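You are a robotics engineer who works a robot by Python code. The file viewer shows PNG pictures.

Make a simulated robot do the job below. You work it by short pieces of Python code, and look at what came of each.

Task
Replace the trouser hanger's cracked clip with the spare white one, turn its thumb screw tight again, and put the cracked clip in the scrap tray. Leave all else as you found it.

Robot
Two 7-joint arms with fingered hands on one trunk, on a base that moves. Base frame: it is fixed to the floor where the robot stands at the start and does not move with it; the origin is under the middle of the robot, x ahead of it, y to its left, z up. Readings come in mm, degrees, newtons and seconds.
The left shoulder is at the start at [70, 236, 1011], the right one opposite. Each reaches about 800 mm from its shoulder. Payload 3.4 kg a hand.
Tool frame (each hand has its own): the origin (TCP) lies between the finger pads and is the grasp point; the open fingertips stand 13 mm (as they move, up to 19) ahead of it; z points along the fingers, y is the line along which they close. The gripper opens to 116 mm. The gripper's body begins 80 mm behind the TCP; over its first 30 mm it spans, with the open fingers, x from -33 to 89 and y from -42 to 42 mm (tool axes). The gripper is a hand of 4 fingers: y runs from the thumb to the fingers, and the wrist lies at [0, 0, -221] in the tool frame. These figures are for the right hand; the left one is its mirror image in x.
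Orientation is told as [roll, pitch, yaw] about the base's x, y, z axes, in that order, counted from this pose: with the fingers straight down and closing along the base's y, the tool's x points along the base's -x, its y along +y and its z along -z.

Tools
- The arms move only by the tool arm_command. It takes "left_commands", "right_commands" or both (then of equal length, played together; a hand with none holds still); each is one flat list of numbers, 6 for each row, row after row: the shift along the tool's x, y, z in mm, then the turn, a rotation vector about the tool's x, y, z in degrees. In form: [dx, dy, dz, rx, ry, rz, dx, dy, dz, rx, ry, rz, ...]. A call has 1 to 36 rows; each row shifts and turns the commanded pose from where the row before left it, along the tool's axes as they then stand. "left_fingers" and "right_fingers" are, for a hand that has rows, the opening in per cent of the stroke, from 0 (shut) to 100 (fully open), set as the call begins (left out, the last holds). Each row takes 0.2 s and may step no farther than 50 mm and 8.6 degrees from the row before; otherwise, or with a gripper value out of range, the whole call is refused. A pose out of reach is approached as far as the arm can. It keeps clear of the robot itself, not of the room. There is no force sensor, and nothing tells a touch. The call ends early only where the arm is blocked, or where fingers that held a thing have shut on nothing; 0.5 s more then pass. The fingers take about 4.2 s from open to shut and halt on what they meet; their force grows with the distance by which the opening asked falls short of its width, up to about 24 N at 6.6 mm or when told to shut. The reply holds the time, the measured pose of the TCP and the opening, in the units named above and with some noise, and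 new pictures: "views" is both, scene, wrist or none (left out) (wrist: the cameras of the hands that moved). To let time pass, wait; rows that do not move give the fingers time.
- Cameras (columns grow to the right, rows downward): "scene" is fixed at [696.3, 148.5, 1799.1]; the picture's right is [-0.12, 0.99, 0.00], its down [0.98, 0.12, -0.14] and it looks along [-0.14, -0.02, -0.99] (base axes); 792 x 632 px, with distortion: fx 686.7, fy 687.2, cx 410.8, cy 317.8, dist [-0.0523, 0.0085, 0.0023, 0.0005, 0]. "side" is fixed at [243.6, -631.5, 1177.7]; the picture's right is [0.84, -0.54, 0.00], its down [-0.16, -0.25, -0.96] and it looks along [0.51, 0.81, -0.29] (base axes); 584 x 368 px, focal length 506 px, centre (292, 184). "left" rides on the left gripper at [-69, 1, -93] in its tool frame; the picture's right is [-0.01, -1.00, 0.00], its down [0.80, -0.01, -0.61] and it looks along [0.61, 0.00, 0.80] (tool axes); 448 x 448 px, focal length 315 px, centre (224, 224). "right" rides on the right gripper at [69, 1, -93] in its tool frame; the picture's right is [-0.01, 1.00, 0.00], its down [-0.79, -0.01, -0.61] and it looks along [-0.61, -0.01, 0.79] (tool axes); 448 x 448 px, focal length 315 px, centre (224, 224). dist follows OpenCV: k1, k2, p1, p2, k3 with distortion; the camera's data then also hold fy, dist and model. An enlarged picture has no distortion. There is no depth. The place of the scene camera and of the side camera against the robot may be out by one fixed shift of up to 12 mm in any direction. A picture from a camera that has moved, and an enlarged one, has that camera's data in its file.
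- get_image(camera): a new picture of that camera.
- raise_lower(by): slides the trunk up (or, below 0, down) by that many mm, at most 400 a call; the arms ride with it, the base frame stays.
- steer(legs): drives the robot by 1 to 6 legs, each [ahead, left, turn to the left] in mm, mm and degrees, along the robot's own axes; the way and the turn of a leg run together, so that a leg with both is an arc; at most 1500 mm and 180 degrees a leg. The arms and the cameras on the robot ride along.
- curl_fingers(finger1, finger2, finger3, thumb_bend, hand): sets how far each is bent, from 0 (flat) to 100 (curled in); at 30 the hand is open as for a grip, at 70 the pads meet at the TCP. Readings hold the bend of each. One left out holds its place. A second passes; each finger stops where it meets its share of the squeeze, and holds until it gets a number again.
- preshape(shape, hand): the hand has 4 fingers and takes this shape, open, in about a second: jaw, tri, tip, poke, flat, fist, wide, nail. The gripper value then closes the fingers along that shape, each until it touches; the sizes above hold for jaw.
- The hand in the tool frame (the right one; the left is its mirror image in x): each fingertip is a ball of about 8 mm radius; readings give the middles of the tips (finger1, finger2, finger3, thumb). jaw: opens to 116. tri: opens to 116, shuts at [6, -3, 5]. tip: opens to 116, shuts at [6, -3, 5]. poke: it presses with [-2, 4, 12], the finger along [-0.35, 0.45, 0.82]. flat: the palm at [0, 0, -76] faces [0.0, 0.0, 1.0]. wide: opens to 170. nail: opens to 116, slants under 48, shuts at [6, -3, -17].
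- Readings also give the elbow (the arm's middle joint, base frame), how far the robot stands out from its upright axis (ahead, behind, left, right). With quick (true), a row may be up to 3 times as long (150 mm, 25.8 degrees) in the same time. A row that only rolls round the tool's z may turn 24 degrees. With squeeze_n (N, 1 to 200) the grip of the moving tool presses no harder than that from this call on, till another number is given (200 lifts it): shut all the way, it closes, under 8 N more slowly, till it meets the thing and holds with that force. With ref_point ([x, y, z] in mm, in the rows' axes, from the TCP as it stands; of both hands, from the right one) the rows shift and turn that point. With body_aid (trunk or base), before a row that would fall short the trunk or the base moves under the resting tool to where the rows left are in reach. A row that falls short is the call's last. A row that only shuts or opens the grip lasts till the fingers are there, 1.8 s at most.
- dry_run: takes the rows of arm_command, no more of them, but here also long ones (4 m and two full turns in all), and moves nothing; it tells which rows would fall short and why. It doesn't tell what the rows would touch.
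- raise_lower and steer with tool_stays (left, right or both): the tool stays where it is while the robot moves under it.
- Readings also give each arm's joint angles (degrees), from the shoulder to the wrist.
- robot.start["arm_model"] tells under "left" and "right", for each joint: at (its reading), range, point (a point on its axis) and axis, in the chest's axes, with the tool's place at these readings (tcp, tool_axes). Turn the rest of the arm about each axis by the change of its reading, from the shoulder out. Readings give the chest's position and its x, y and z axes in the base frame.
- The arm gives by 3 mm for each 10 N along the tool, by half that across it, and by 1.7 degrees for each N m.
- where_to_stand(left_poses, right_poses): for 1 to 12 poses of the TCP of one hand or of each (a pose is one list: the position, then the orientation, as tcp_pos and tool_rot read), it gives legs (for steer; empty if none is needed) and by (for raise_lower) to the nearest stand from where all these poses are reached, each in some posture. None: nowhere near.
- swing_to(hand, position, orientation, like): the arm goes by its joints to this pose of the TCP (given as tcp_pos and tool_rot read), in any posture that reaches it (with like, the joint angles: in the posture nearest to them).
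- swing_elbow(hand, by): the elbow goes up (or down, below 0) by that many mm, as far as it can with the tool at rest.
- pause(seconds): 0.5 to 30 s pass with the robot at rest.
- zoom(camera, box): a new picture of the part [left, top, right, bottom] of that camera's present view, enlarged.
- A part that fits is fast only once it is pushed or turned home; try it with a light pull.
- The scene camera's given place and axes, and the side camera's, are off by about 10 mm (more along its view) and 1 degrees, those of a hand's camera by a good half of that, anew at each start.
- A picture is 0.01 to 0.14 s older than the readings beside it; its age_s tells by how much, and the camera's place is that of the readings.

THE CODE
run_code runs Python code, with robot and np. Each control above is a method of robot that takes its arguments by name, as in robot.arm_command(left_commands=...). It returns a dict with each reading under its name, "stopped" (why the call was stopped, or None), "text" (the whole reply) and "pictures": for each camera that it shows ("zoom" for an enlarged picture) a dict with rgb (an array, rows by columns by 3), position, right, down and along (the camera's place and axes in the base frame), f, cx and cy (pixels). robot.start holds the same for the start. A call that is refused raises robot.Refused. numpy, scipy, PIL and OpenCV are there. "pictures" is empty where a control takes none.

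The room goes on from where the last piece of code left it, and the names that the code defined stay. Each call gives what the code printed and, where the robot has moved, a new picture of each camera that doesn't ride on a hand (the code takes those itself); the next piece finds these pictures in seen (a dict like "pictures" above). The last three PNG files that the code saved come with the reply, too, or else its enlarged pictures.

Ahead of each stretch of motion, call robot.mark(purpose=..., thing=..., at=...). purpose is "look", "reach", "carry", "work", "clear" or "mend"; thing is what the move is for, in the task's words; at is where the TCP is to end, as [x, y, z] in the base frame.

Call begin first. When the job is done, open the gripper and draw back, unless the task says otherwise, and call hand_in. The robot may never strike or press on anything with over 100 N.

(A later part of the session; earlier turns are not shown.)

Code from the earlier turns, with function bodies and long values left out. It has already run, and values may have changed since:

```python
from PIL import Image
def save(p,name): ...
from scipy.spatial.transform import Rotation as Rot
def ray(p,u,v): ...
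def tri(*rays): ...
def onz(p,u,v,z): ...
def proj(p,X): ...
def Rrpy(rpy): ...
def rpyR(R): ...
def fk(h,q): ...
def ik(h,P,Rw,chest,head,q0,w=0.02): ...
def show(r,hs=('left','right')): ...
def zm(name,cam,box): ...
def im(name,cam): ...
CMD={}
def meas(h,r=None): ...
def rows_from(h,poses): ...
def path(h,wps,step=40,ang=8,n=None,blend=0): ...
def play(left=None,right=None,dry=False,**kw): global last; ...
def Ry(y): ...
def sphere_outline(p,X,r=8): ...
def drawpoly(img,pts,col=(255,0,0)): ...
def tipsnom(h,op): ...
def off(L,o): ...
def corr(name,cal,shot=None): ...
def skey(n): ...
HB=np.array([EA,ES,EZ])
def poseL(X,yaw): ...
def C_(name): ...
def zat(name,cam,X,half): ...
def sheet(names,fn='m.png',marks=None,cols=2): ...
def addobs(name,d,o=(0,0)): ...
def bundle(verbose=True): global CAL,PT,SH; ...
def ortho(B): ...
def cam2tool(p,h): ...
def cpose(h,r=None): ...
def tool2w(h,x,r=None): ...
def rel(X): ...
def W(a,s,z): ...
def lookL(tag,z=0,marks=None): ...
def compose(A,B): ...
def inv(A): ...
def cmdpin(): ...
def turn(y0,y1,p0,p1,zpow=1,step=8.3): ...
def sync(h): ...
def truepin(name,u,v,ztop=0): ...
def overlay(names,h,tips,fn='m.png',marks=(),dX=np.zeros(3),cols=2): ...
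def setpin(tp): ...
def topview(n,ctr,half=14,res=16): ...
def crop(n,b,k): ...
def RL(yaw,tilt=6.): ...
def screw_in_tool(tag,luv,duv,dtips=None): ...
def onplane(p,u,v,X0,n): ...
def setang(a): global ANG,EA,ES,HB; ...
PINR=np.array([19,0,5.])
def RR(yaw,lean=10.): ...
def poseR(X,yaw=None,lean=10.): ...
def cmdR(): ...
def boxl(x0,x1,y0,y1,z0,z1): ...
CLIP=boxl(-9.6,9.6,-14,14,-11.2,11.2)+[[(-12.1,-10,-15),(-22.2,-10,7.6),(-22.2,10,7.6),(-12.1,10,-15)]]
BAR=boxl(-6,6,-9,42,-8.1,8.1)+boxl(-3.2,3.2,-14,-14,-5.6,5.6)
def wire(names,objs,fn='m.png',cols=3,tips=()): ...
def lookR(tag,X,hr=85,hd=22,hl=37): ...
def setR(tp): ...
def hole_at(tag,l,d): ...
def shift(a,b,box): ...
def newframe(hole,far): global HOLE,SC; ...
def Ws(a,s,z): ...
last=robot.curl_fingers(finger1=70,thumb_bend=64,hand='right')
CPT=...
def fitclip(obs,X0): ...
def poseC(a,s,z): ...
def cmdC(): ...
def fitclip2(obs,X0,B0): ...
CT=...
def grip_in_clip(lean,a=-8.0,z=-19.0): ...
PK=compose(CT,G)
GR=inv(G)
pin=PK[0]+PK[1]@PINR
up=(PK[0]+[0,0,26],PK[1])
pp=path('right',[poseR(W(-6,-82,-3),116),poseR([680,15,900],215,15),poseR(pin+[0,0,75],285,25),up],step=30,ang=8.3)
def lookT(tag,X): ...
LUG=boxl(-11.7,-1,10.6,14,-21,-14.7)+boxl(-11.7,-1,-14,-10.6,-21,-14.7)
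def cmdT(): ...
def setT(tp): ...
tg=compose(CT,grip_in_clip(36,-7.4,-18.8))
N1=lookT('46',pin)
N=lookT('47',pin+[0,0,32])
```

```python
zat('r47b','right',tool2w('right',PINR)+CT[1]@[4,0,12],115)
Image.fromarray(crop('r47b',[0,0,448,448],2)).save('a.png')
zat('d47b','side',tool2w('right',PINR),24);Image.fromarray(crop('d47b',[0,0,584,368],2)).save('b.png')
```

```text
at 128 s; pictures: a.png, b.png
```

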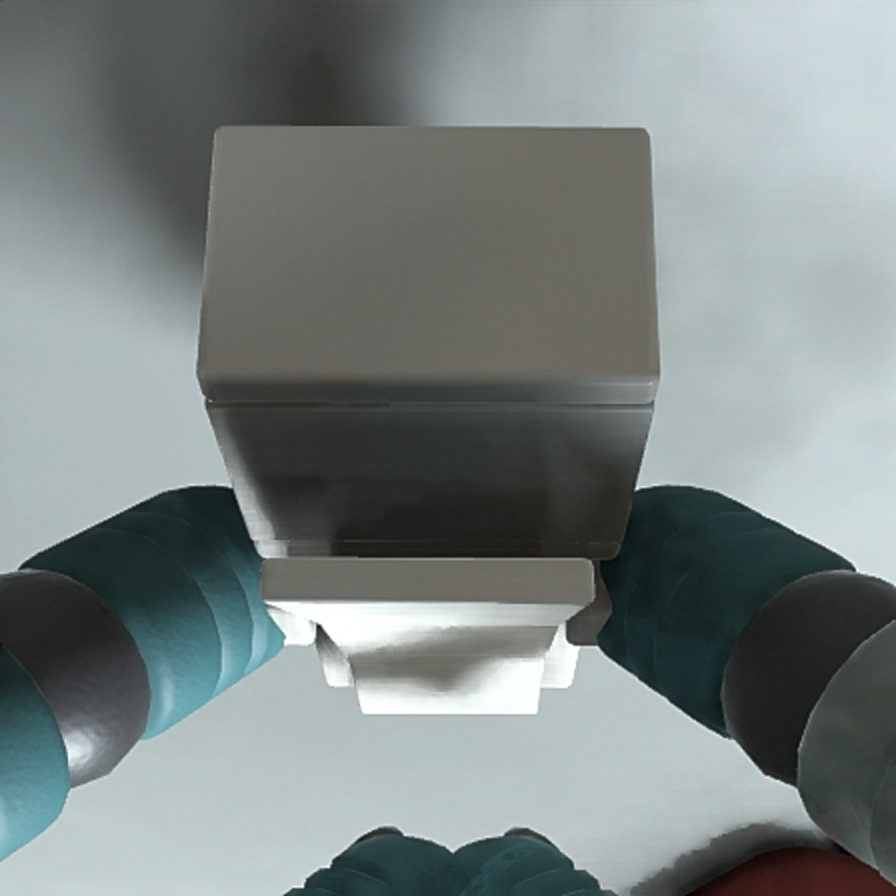

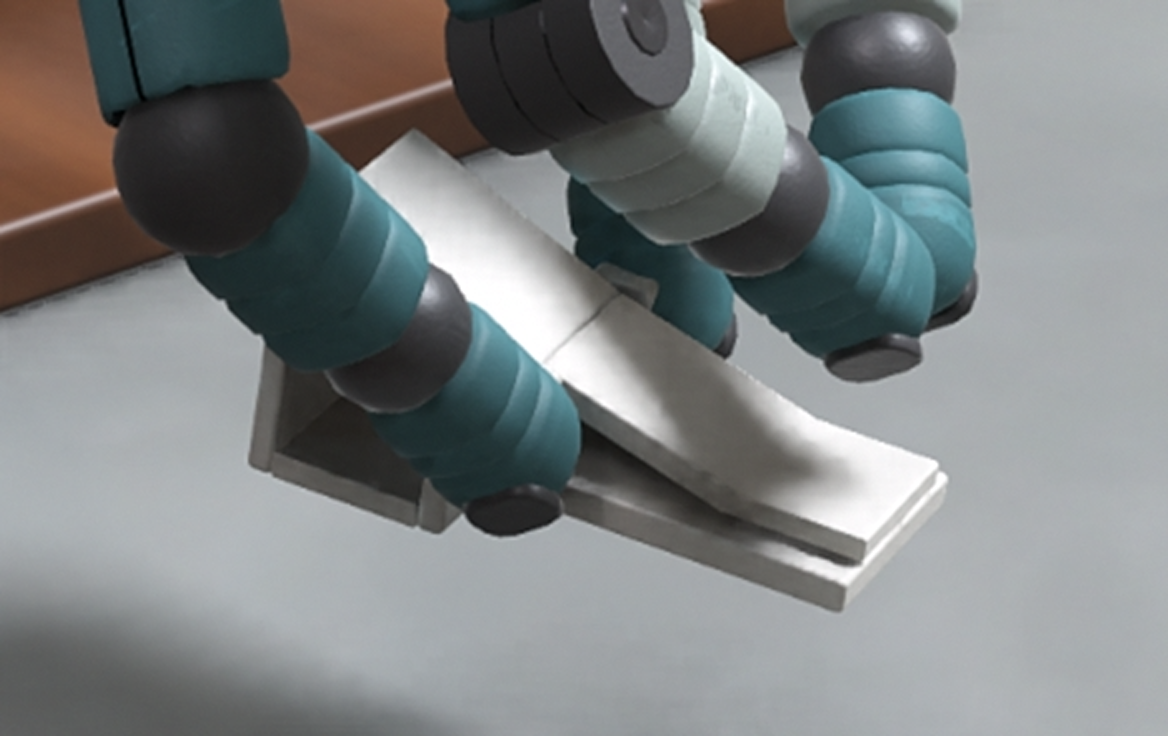

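```python
CPT.update(fj_i=(-3.9,10,-55.9),fj_e=(-3.9,-10,-55.9),bj_i=(-1,14,-55.9),bj_e=(-1,-14,-55.9))
def half(**d): return {k:np.array(v)/2 for k,v in d.items()}
g0=compose(cpose('right'),GR)
cw=fitclip2({'r47b':half(tif=(215,126),tef=(650,127),tin=(196,378),ten=(661,380),li=(262,601),le=(595,604),fj_i=(361,714),fj_e=(537,714),bj_i=(327,686),bj_e=(570,688))},*g0)
GR=compose(inv(cpose('right')),cw)
print('tips in clip frame',[compose(inv(GR),(np.array(t),np.eye(3)))[0] for t in([18.8,17.8,3.8],[18.6,-20,3.5])])
c=cmdC();print(c)
T1=poseC(0,-50,-19.7);cur=compose(CMD['right'],GR)
def midC(t,p): return compose((W(*p),cur[1]@Rot.from_rotvec(t*Rot.from_matrix(cur[1].T@HB.T).as_rotvec()).as_matrix()),inv(GR))
pp=path('right',[midC(.25,[c[0]+15,c[1]+5,-35]),midC(.7,[-25,-110,-15]),midC(1,[0,-68,-19.7])],step=25,ang=7.5,blend=30)+[poseC(0,-57,-19.7),T1]
low=[min((p[0]+p[1]@np.array(t))[2] for t in([-19,0,13],[-28,0,5],[-65,0,-85],[95,0,-85])) for p in pp];print(len(pp),np.round(low))
t=play(right=pp+[poseC(0,-11,-19.7),poseC(0,28,-19.7)],dry=True);print(t)
```

```text
fit [-0.75 -0.25  2.28  0.1   0.77 -0.01] rms px 0.7852189835188157
tips in clip frame [array([ -6.6 , -18.6 , -19.05]), array([ -6.97,  19.2 , -19.1 ])]
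[-112.7  -138.68  -75.2 ]
21 [844. 849. 854. 859. 860. 860. 858. 856. 853. 851. 849. 847. 845. 842. 839. 835. 831. 827. 824. 824. 824.]
every row is in reach
right fingertips at the last pose, as now bent (base frame): [[723.0, 156.0, 862.0], [700.0, 167.0, 831.0], [698.0, 177.0, 831.0], [718.0, 194.0, 862.0]]
at 128 s; pictures: scene, side
```

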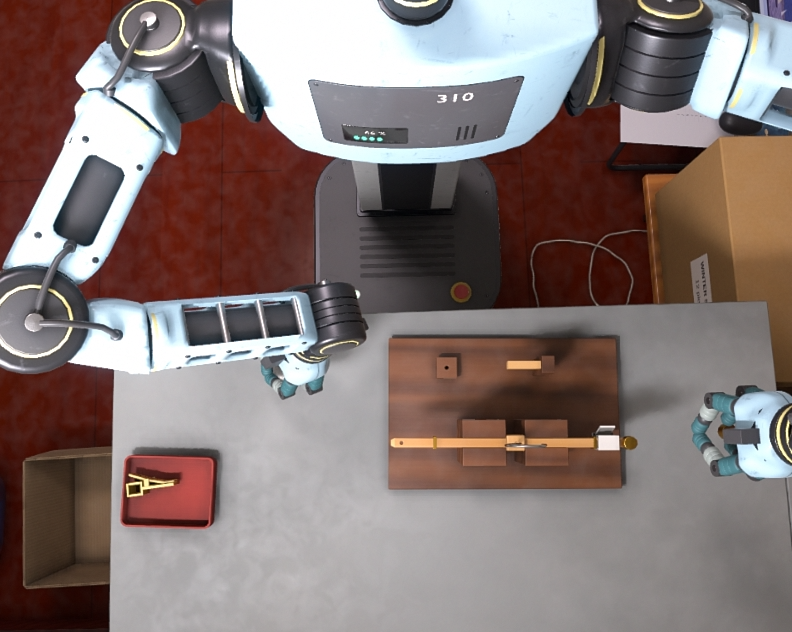

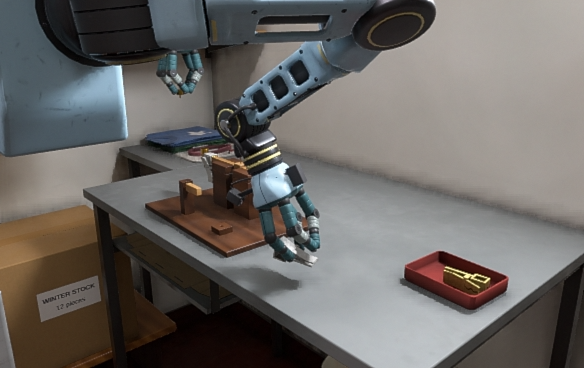

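```python
robot.mark(purpose='carry',thing='spare white clip',at=poseC(0,27,-19.7)[0].tolist())
play(right=pp+[T1]);show(last)
def lookI(tag,s):
    X=W(-3,s,-18);zat('r'+tag,'right',X,150);zat('l'+tag,'left',X,37);zat('d'+tag,'side',X,22);zat('s'+tag,'scene',X,30)
    cw=compose(cpose('right'),GR);print('clip cam',rel(cw[0]),'read',rel(compose(meas('right'),GR)[0]),'cmd',cmdC(),'rot',np.degrees(Rot.from_matrix(HB@cw[1]).as_rotvec()))
    N=['r'+tag,'l'+tag,'d'+tag,'s'+tag]
    wire(N,[(CLIP,cw[0],cw[1],(255,0,0)),(BAR,W(0,0,-19.7),HB.T,(0,255,0))],fn='a.png',cols=2);sheet(N,cols=2)
lookI('48',-30)
```

```text
t 132.2 stopped None
left [672.5, 496.9, 1036.5] [0.1, 6.3, 99.2] open 9.0 tri q [122.2, 72.2, -115.8, 105.5, -74.3, 89.0, 32.0]
   tips [[-19.6, 14.0, 3.9], [19.3, 5.2, 4.1], [18.6, -6.1, 4.1], [-17.7, -15.1, 4.3]] bend [66.0, 71.0, 71.0, 65.0]
right [717.5, 94.6, 849.7] [0.3, 54.8, -172.9] open 17.5 jaw q [92.7, 11.0, -138.5, 123.3, -161.7, 88.6, 50.4]
   tips [[19.1, 17.8, 4.0], [-18.4, 4.6, 4.5], [-18.9, -4.6, 3.9], [18.5, -20.0, 3.3]] bend [63.0, 72.0, 72.0, 61.0]
clip cam [  0.45 -49.46 -19.26] read [  0.43 -49.4  -19.35] cmd [ -0.  -50.  -19.7] rot [-0.16  0.02 -0.13]
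at 132 s; pictures: scene, side, a.png, m.png
```

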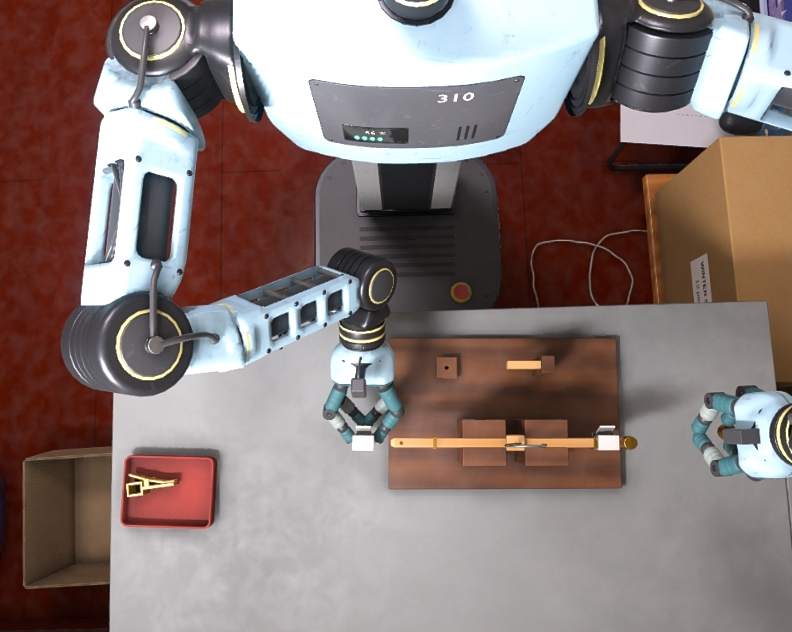

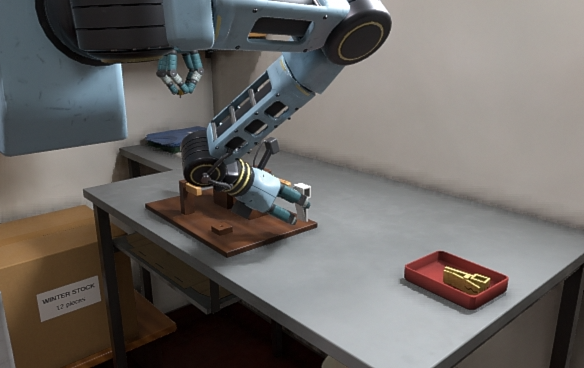

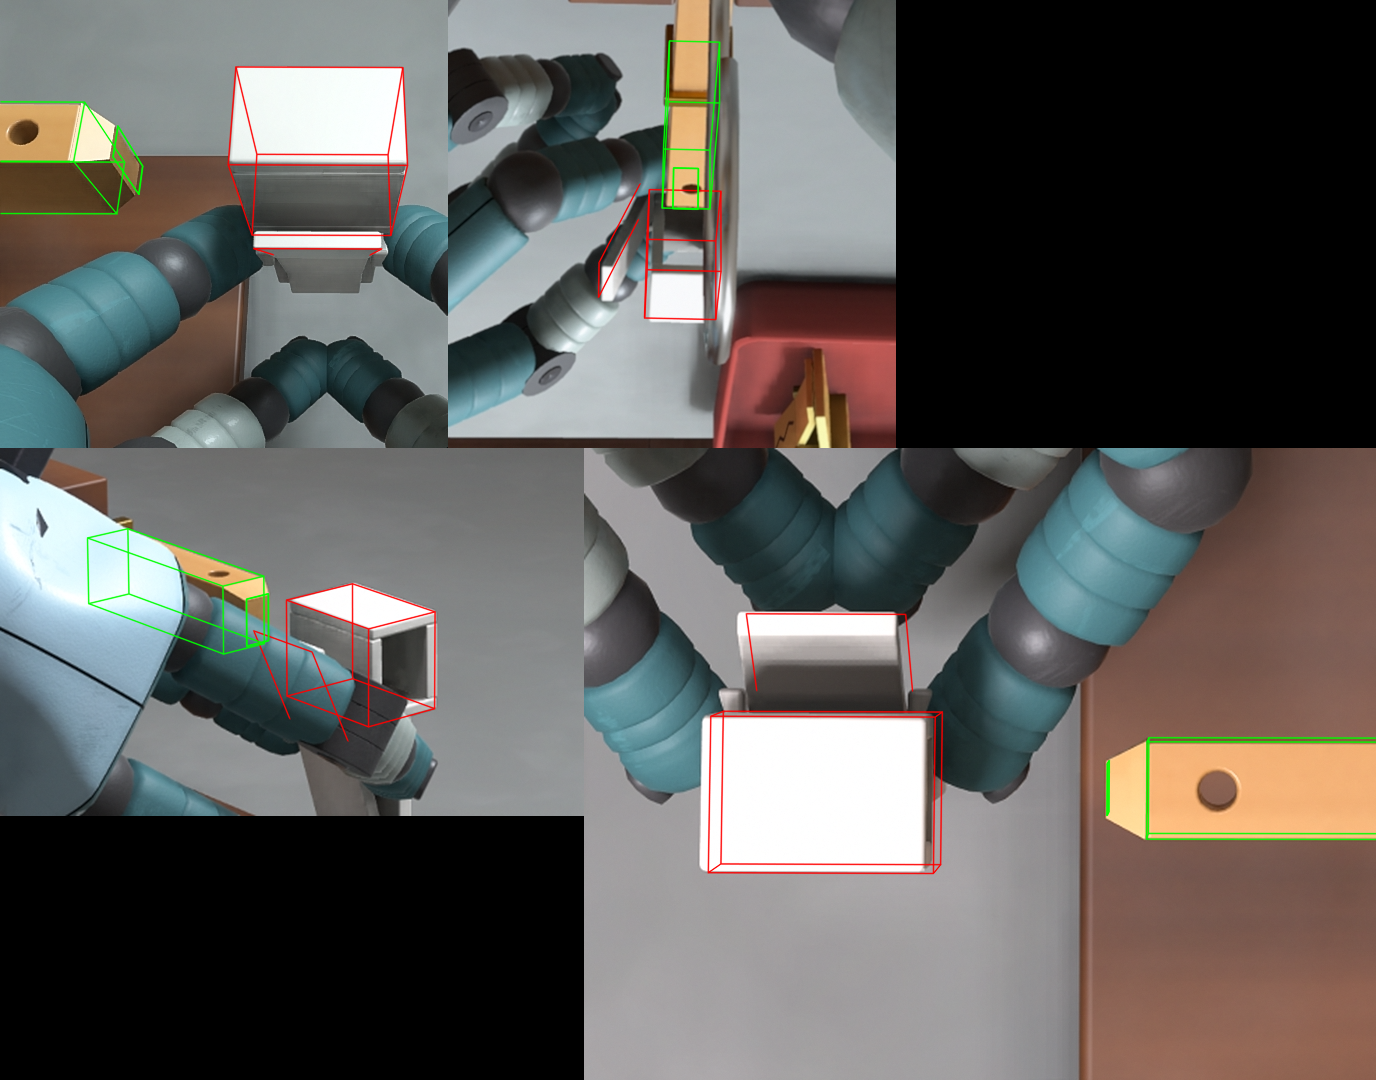

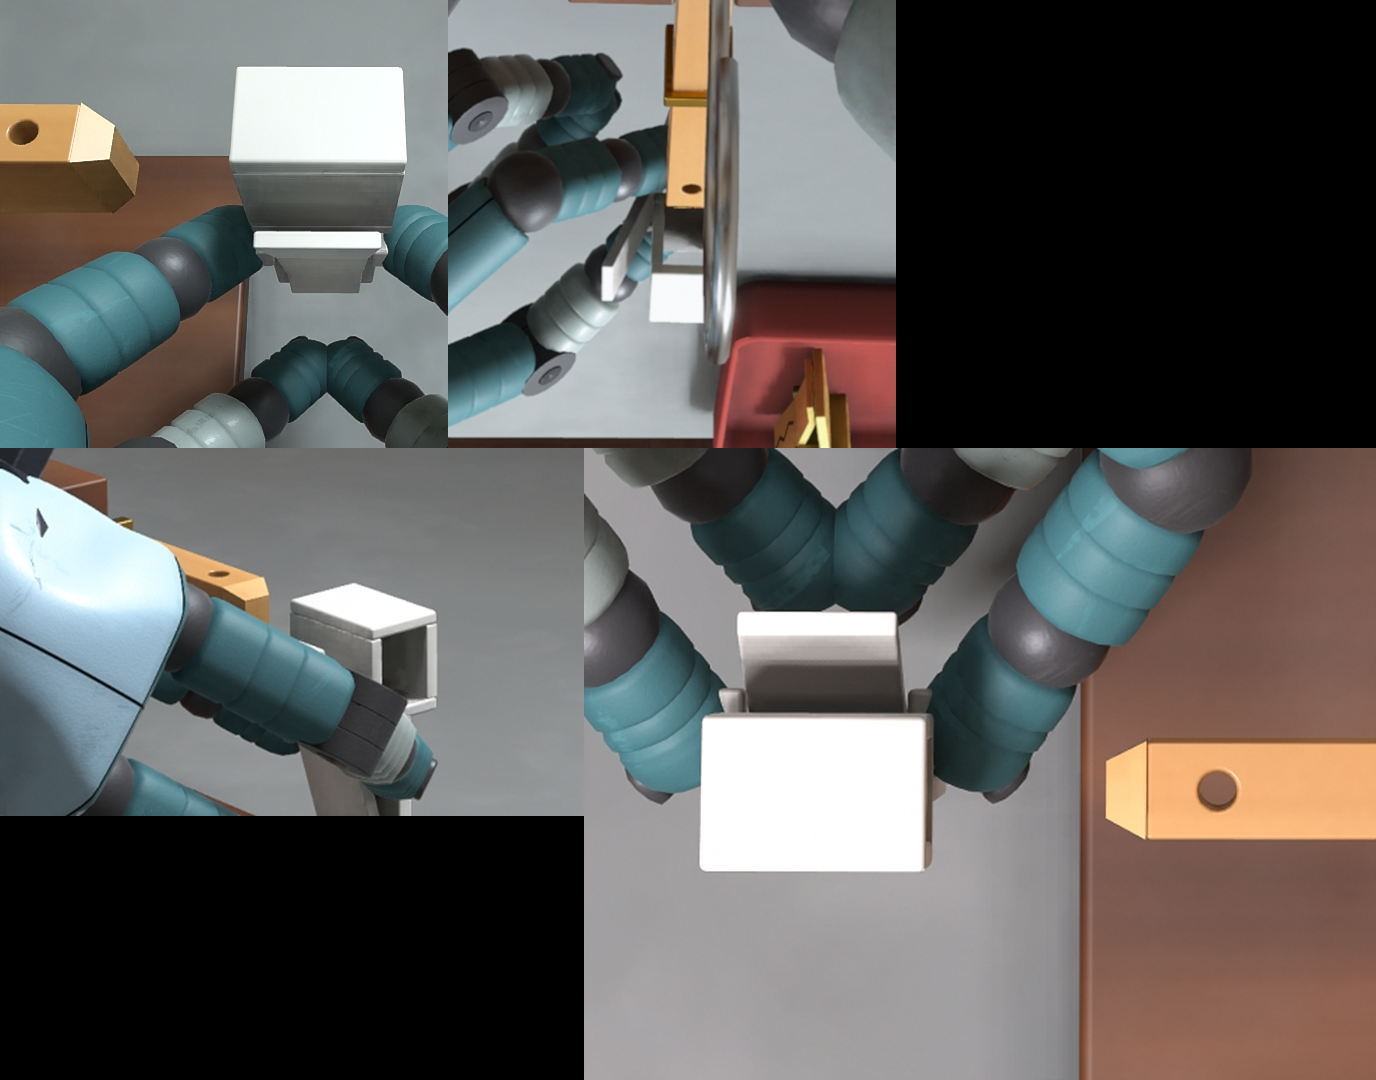

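```python
robot.mark(purpose='work',thing='spare white clip',at=poseC(0,27,-19.7)[0].tolist())
play(right=[poseC(-0.2,s,-20.0) for s in(-45,-38,-32,-28,-25,-22,-18,-14)]);show(last,['right'])
lookI('49',-8)
```

```text
t 134.5 stopped None
right [711.7, 132.4, 846.1] [0.3, 54.8, -172.9] open 17.5 jaw q [89.7, 5.5, -134.1, 118.0, -158.1, 90.1, 48.3]
   tips [[19.1, 17.8, 4.0], [-18.4, 4.6, 4.5], [-18.9, -4.6, 3.9], [18.5, -20.0, 3.3]] bend [63.0, 72.0, 72.0, 61.0]
clip cam [ -1.99 -10.97 -22.11] read [ -0.7  -11.17 -22.95] cmd [ -0.2 -14.  -20. ] rot [-0.12 -0.04 -0.19]
at 135 s; pictures: scene, side, a.png, m.png
```

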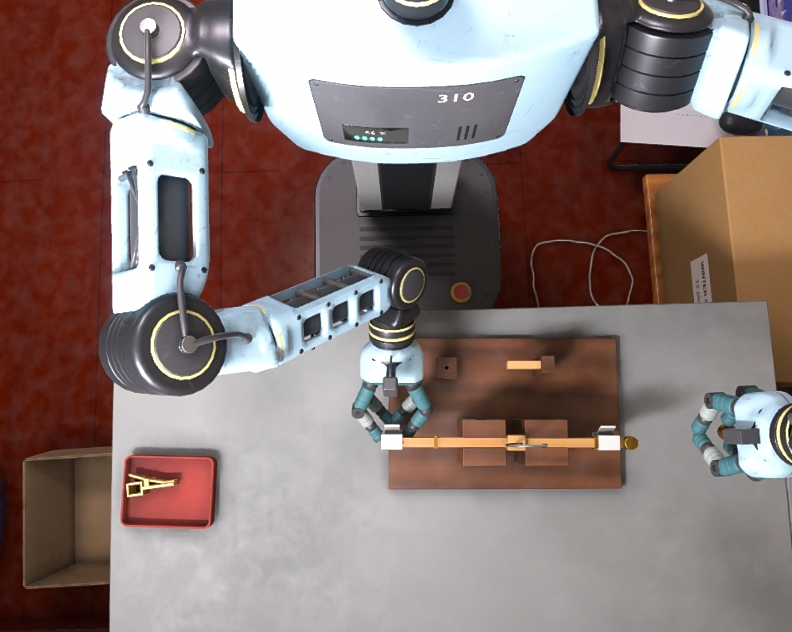

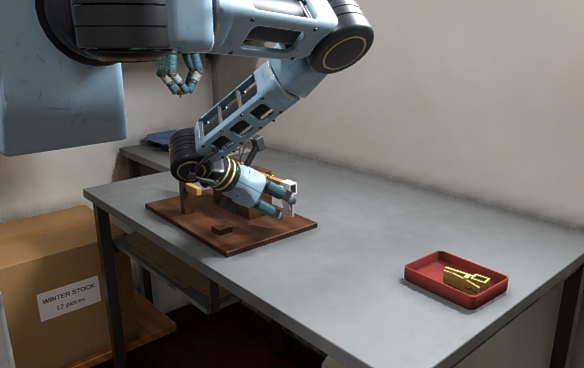

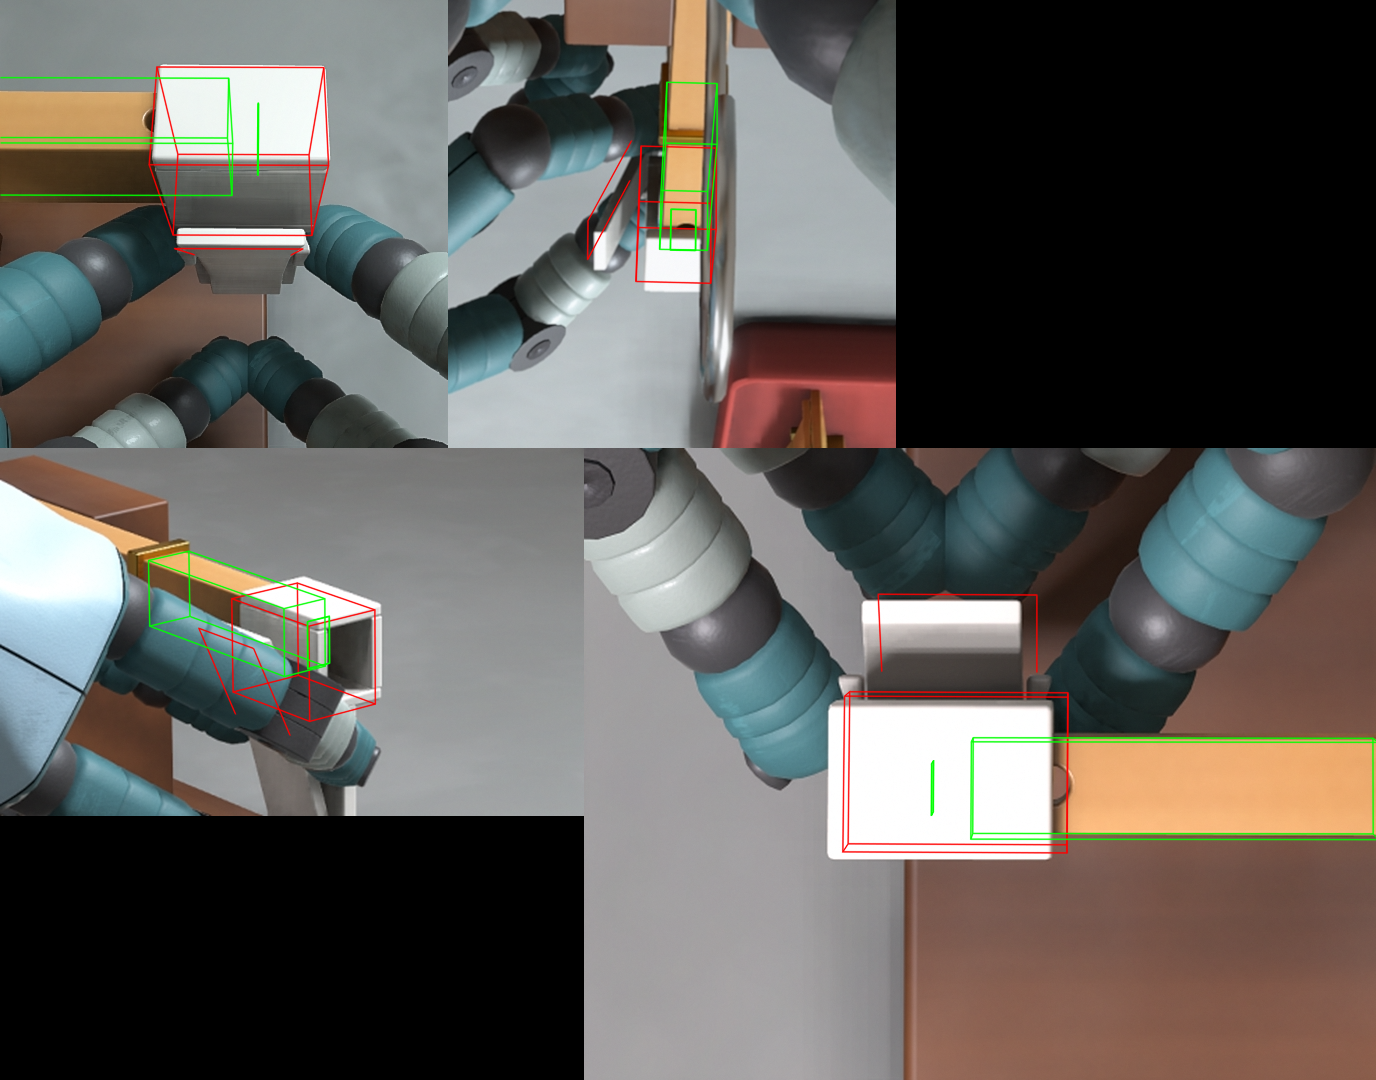

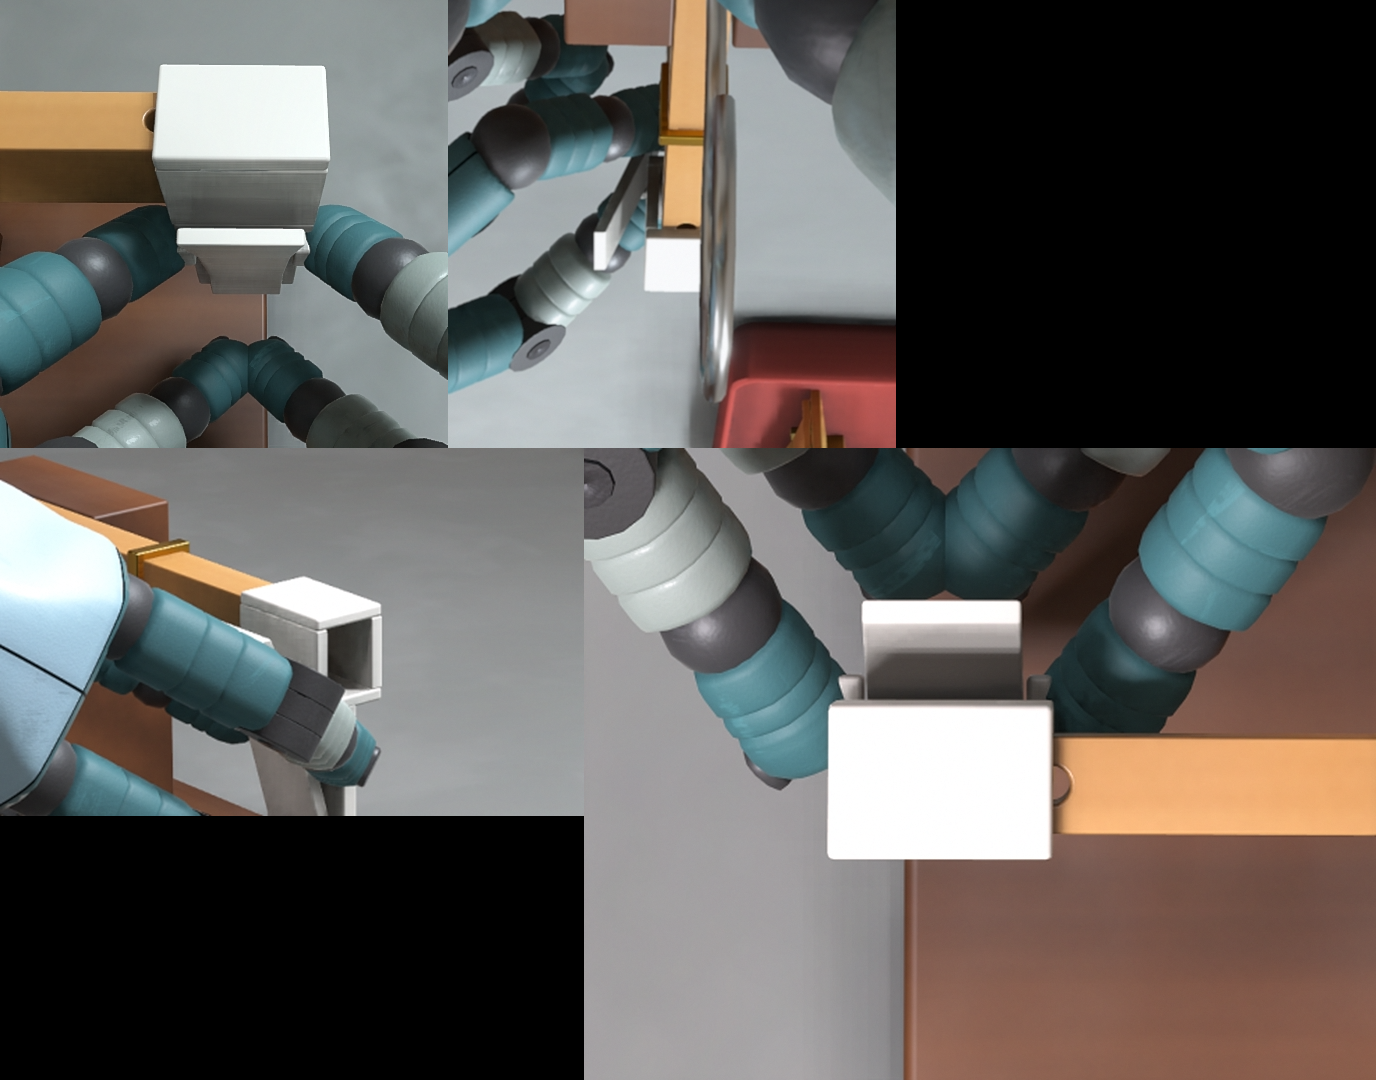

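```python
play(right=[poseC(a,s,z) for a,s,z in[(0.4,-10,-19.6),(0.8,-4,-19.3),(0.9,2,-19.2),(1.0,8,-19.1),(1.0,13,-19.1)]]);show(last,['right'])
lookI('50',22)
```

```text
t 136.1 stopped None
right [710.5, 157.9, 847.6] [0.3, 54.7, -172.8] open 17.5 jaw q [88.2, 1.9, -131.4, 113.9, -155.8, 90.2, 46.5]
   tips [[19.1, 17.8, 4.0], [-18.4, 4.6, 4.5], [-18.9, -4.6, 3.9], [18.5, -20.0, 3.3]] bend [63.0, 72.0, 72.0, 61.0]
clip cam [  0.78  13.07 -19.57] read [  1.28  14.32 -21.49] cmd [  1.   13.  -19.1] rot [-0.17  0.03 -0.12]
at 136 s; pictures: scene, side, a.png, m.png
```

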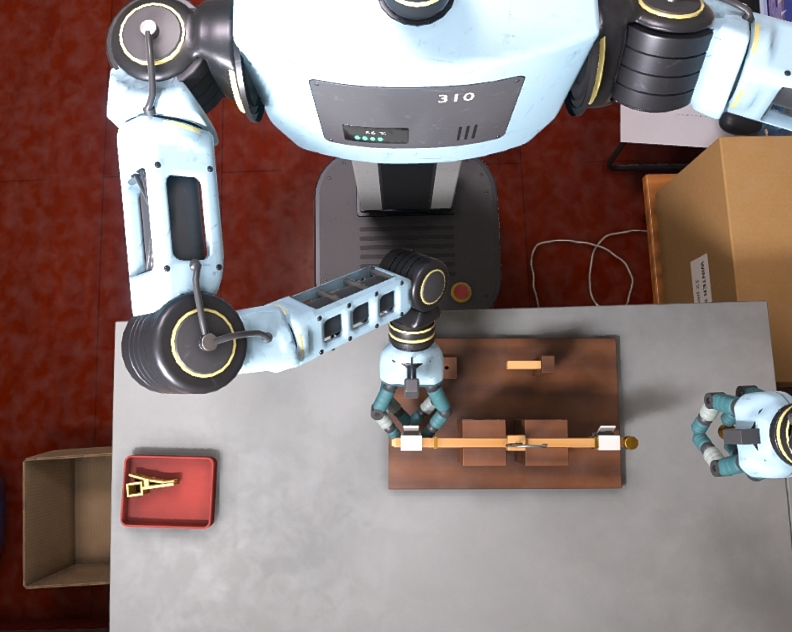

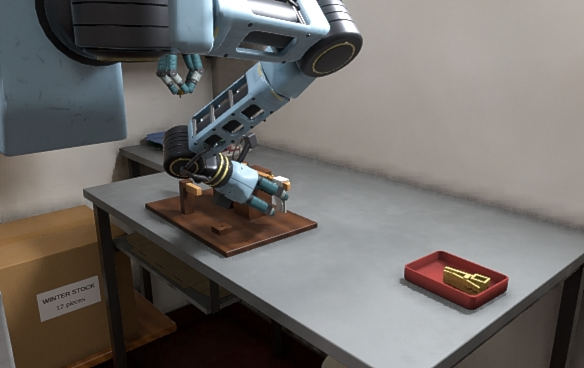

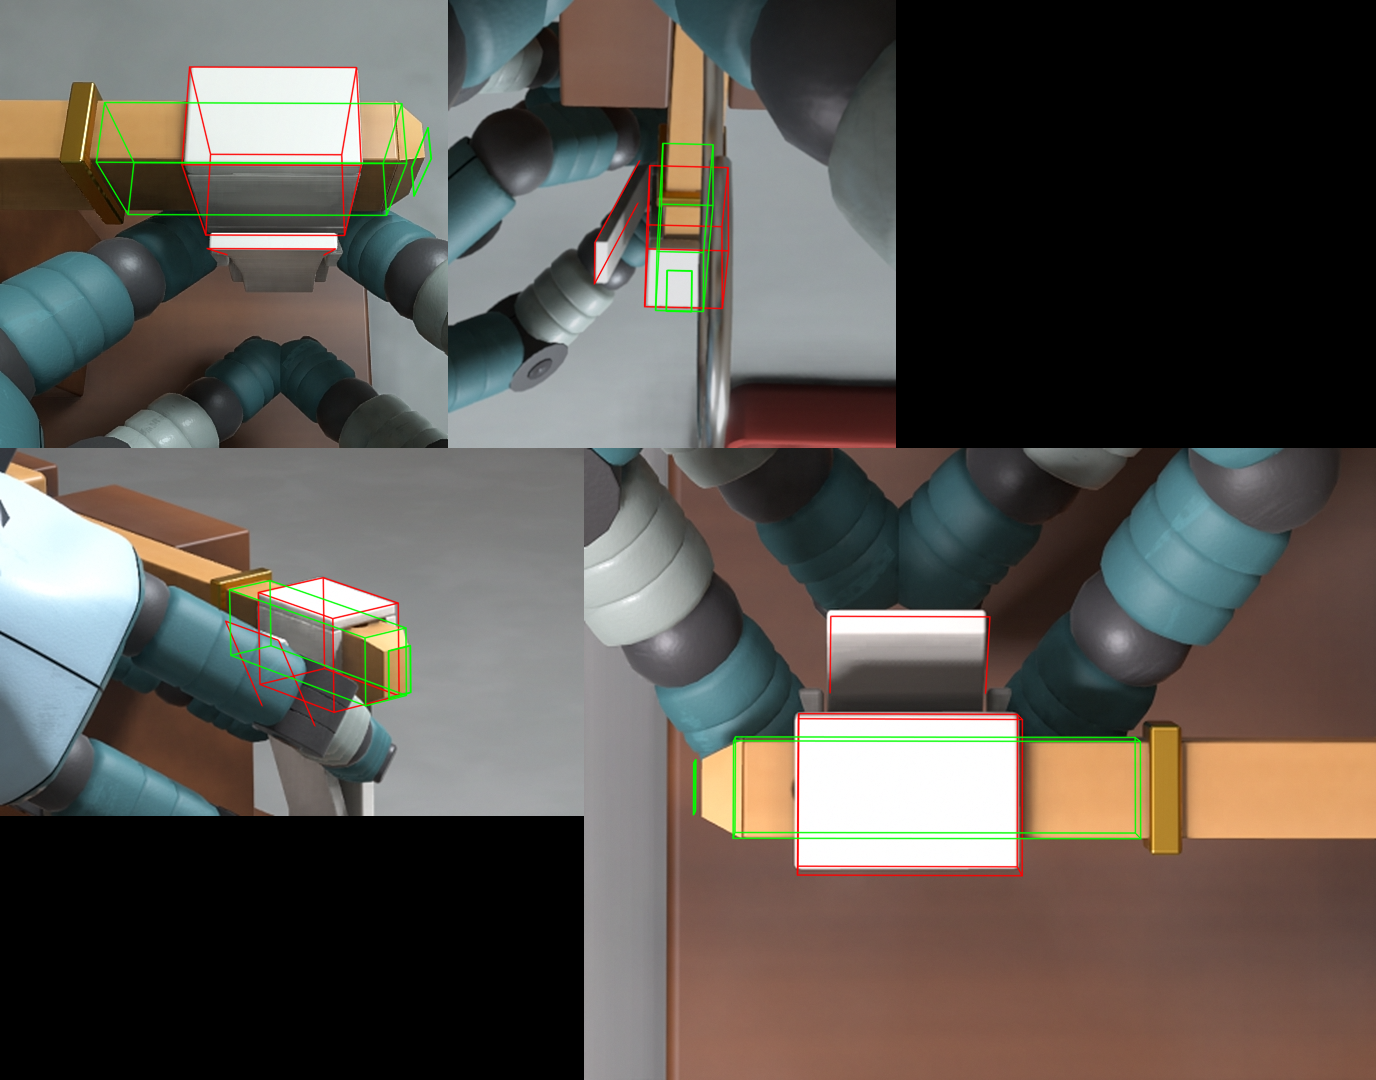

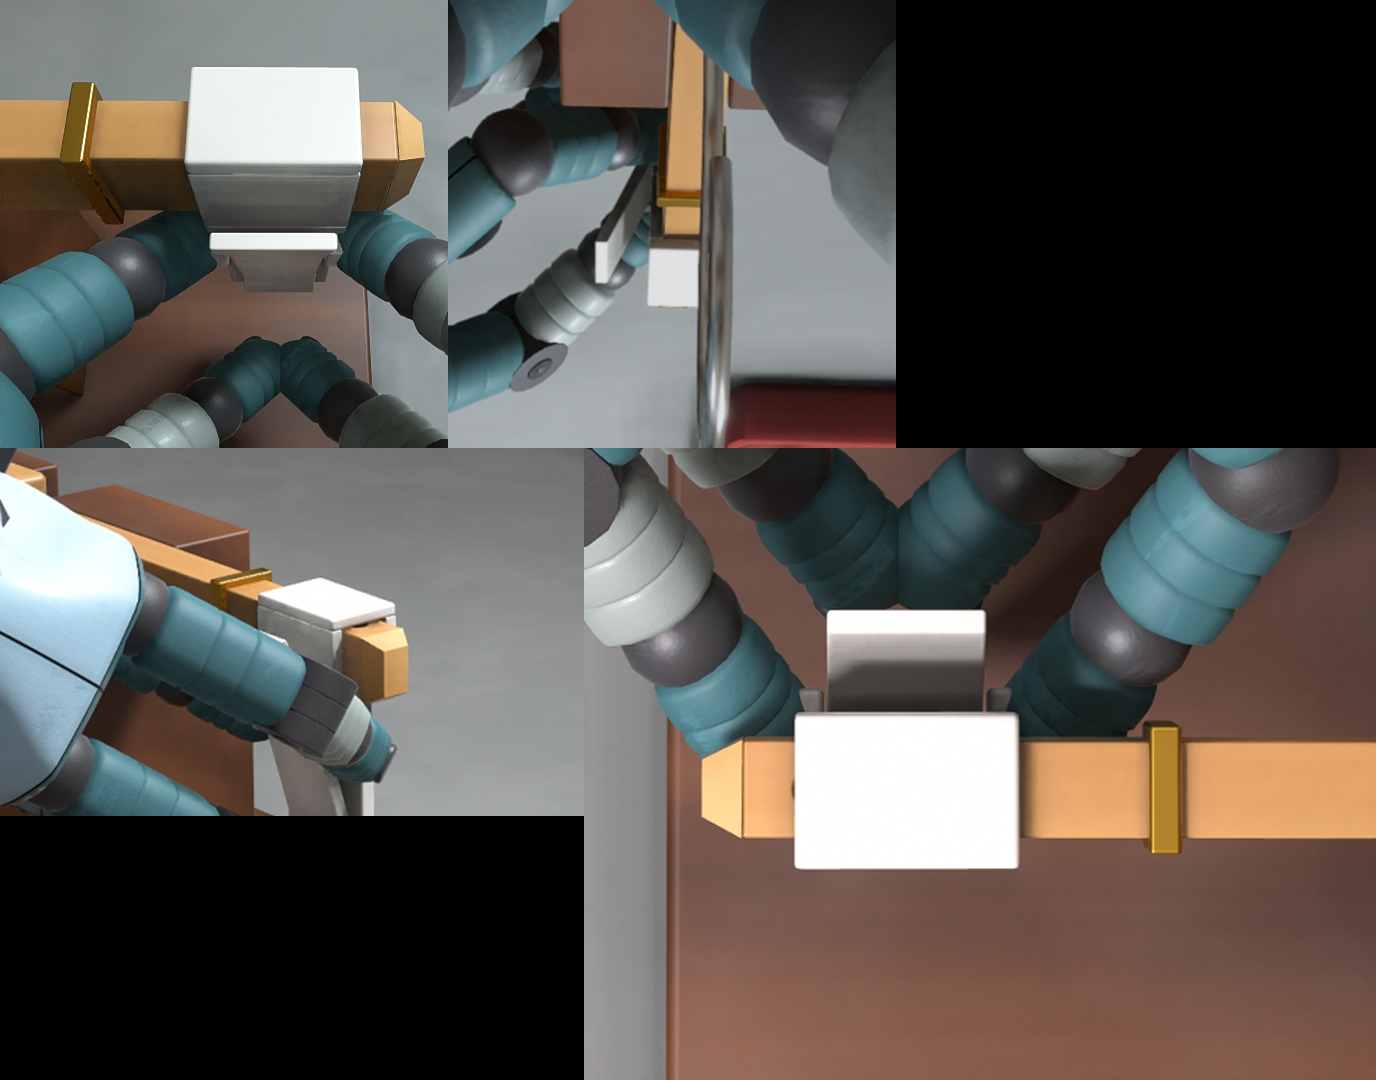

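```python
play(right=[poseC(a,s,z) for a,s,z in[(0.8,16,-19.6),(0.6,19,-19.9),(0.6,22,-19.9),(0.6,25,-19.9),(0.6,27,-19.9),(0.6,28,-19.9)]]);show(last,['right'])
lookI('51',36)
```

```text
t 137.9 stopped None
right [709.0, 173.4, 848.8] [0.4, 54.8, -172.9] open 17.5 jaw q [87.3, -0.3, -130.0, 111.2, -154.6, 90.3, 45.5]
   tips [[19.1, 17.8, 4.0], [-18.4, 4.6, 4.5], [-18.9, -4.6, 3.9], [17.9, -20.0, 3.9]] bend [63.0, 72.0, 72.0, 61.0]
clip cam [ -0.62  28.91 -20.21] read [  1.63  29.86 -20.25] cmd [  0.6  28.  -19.9] rot [-0.16 -0.04 -0.09]
at 138 s; pictures: scene, side, a.png, m.png
```

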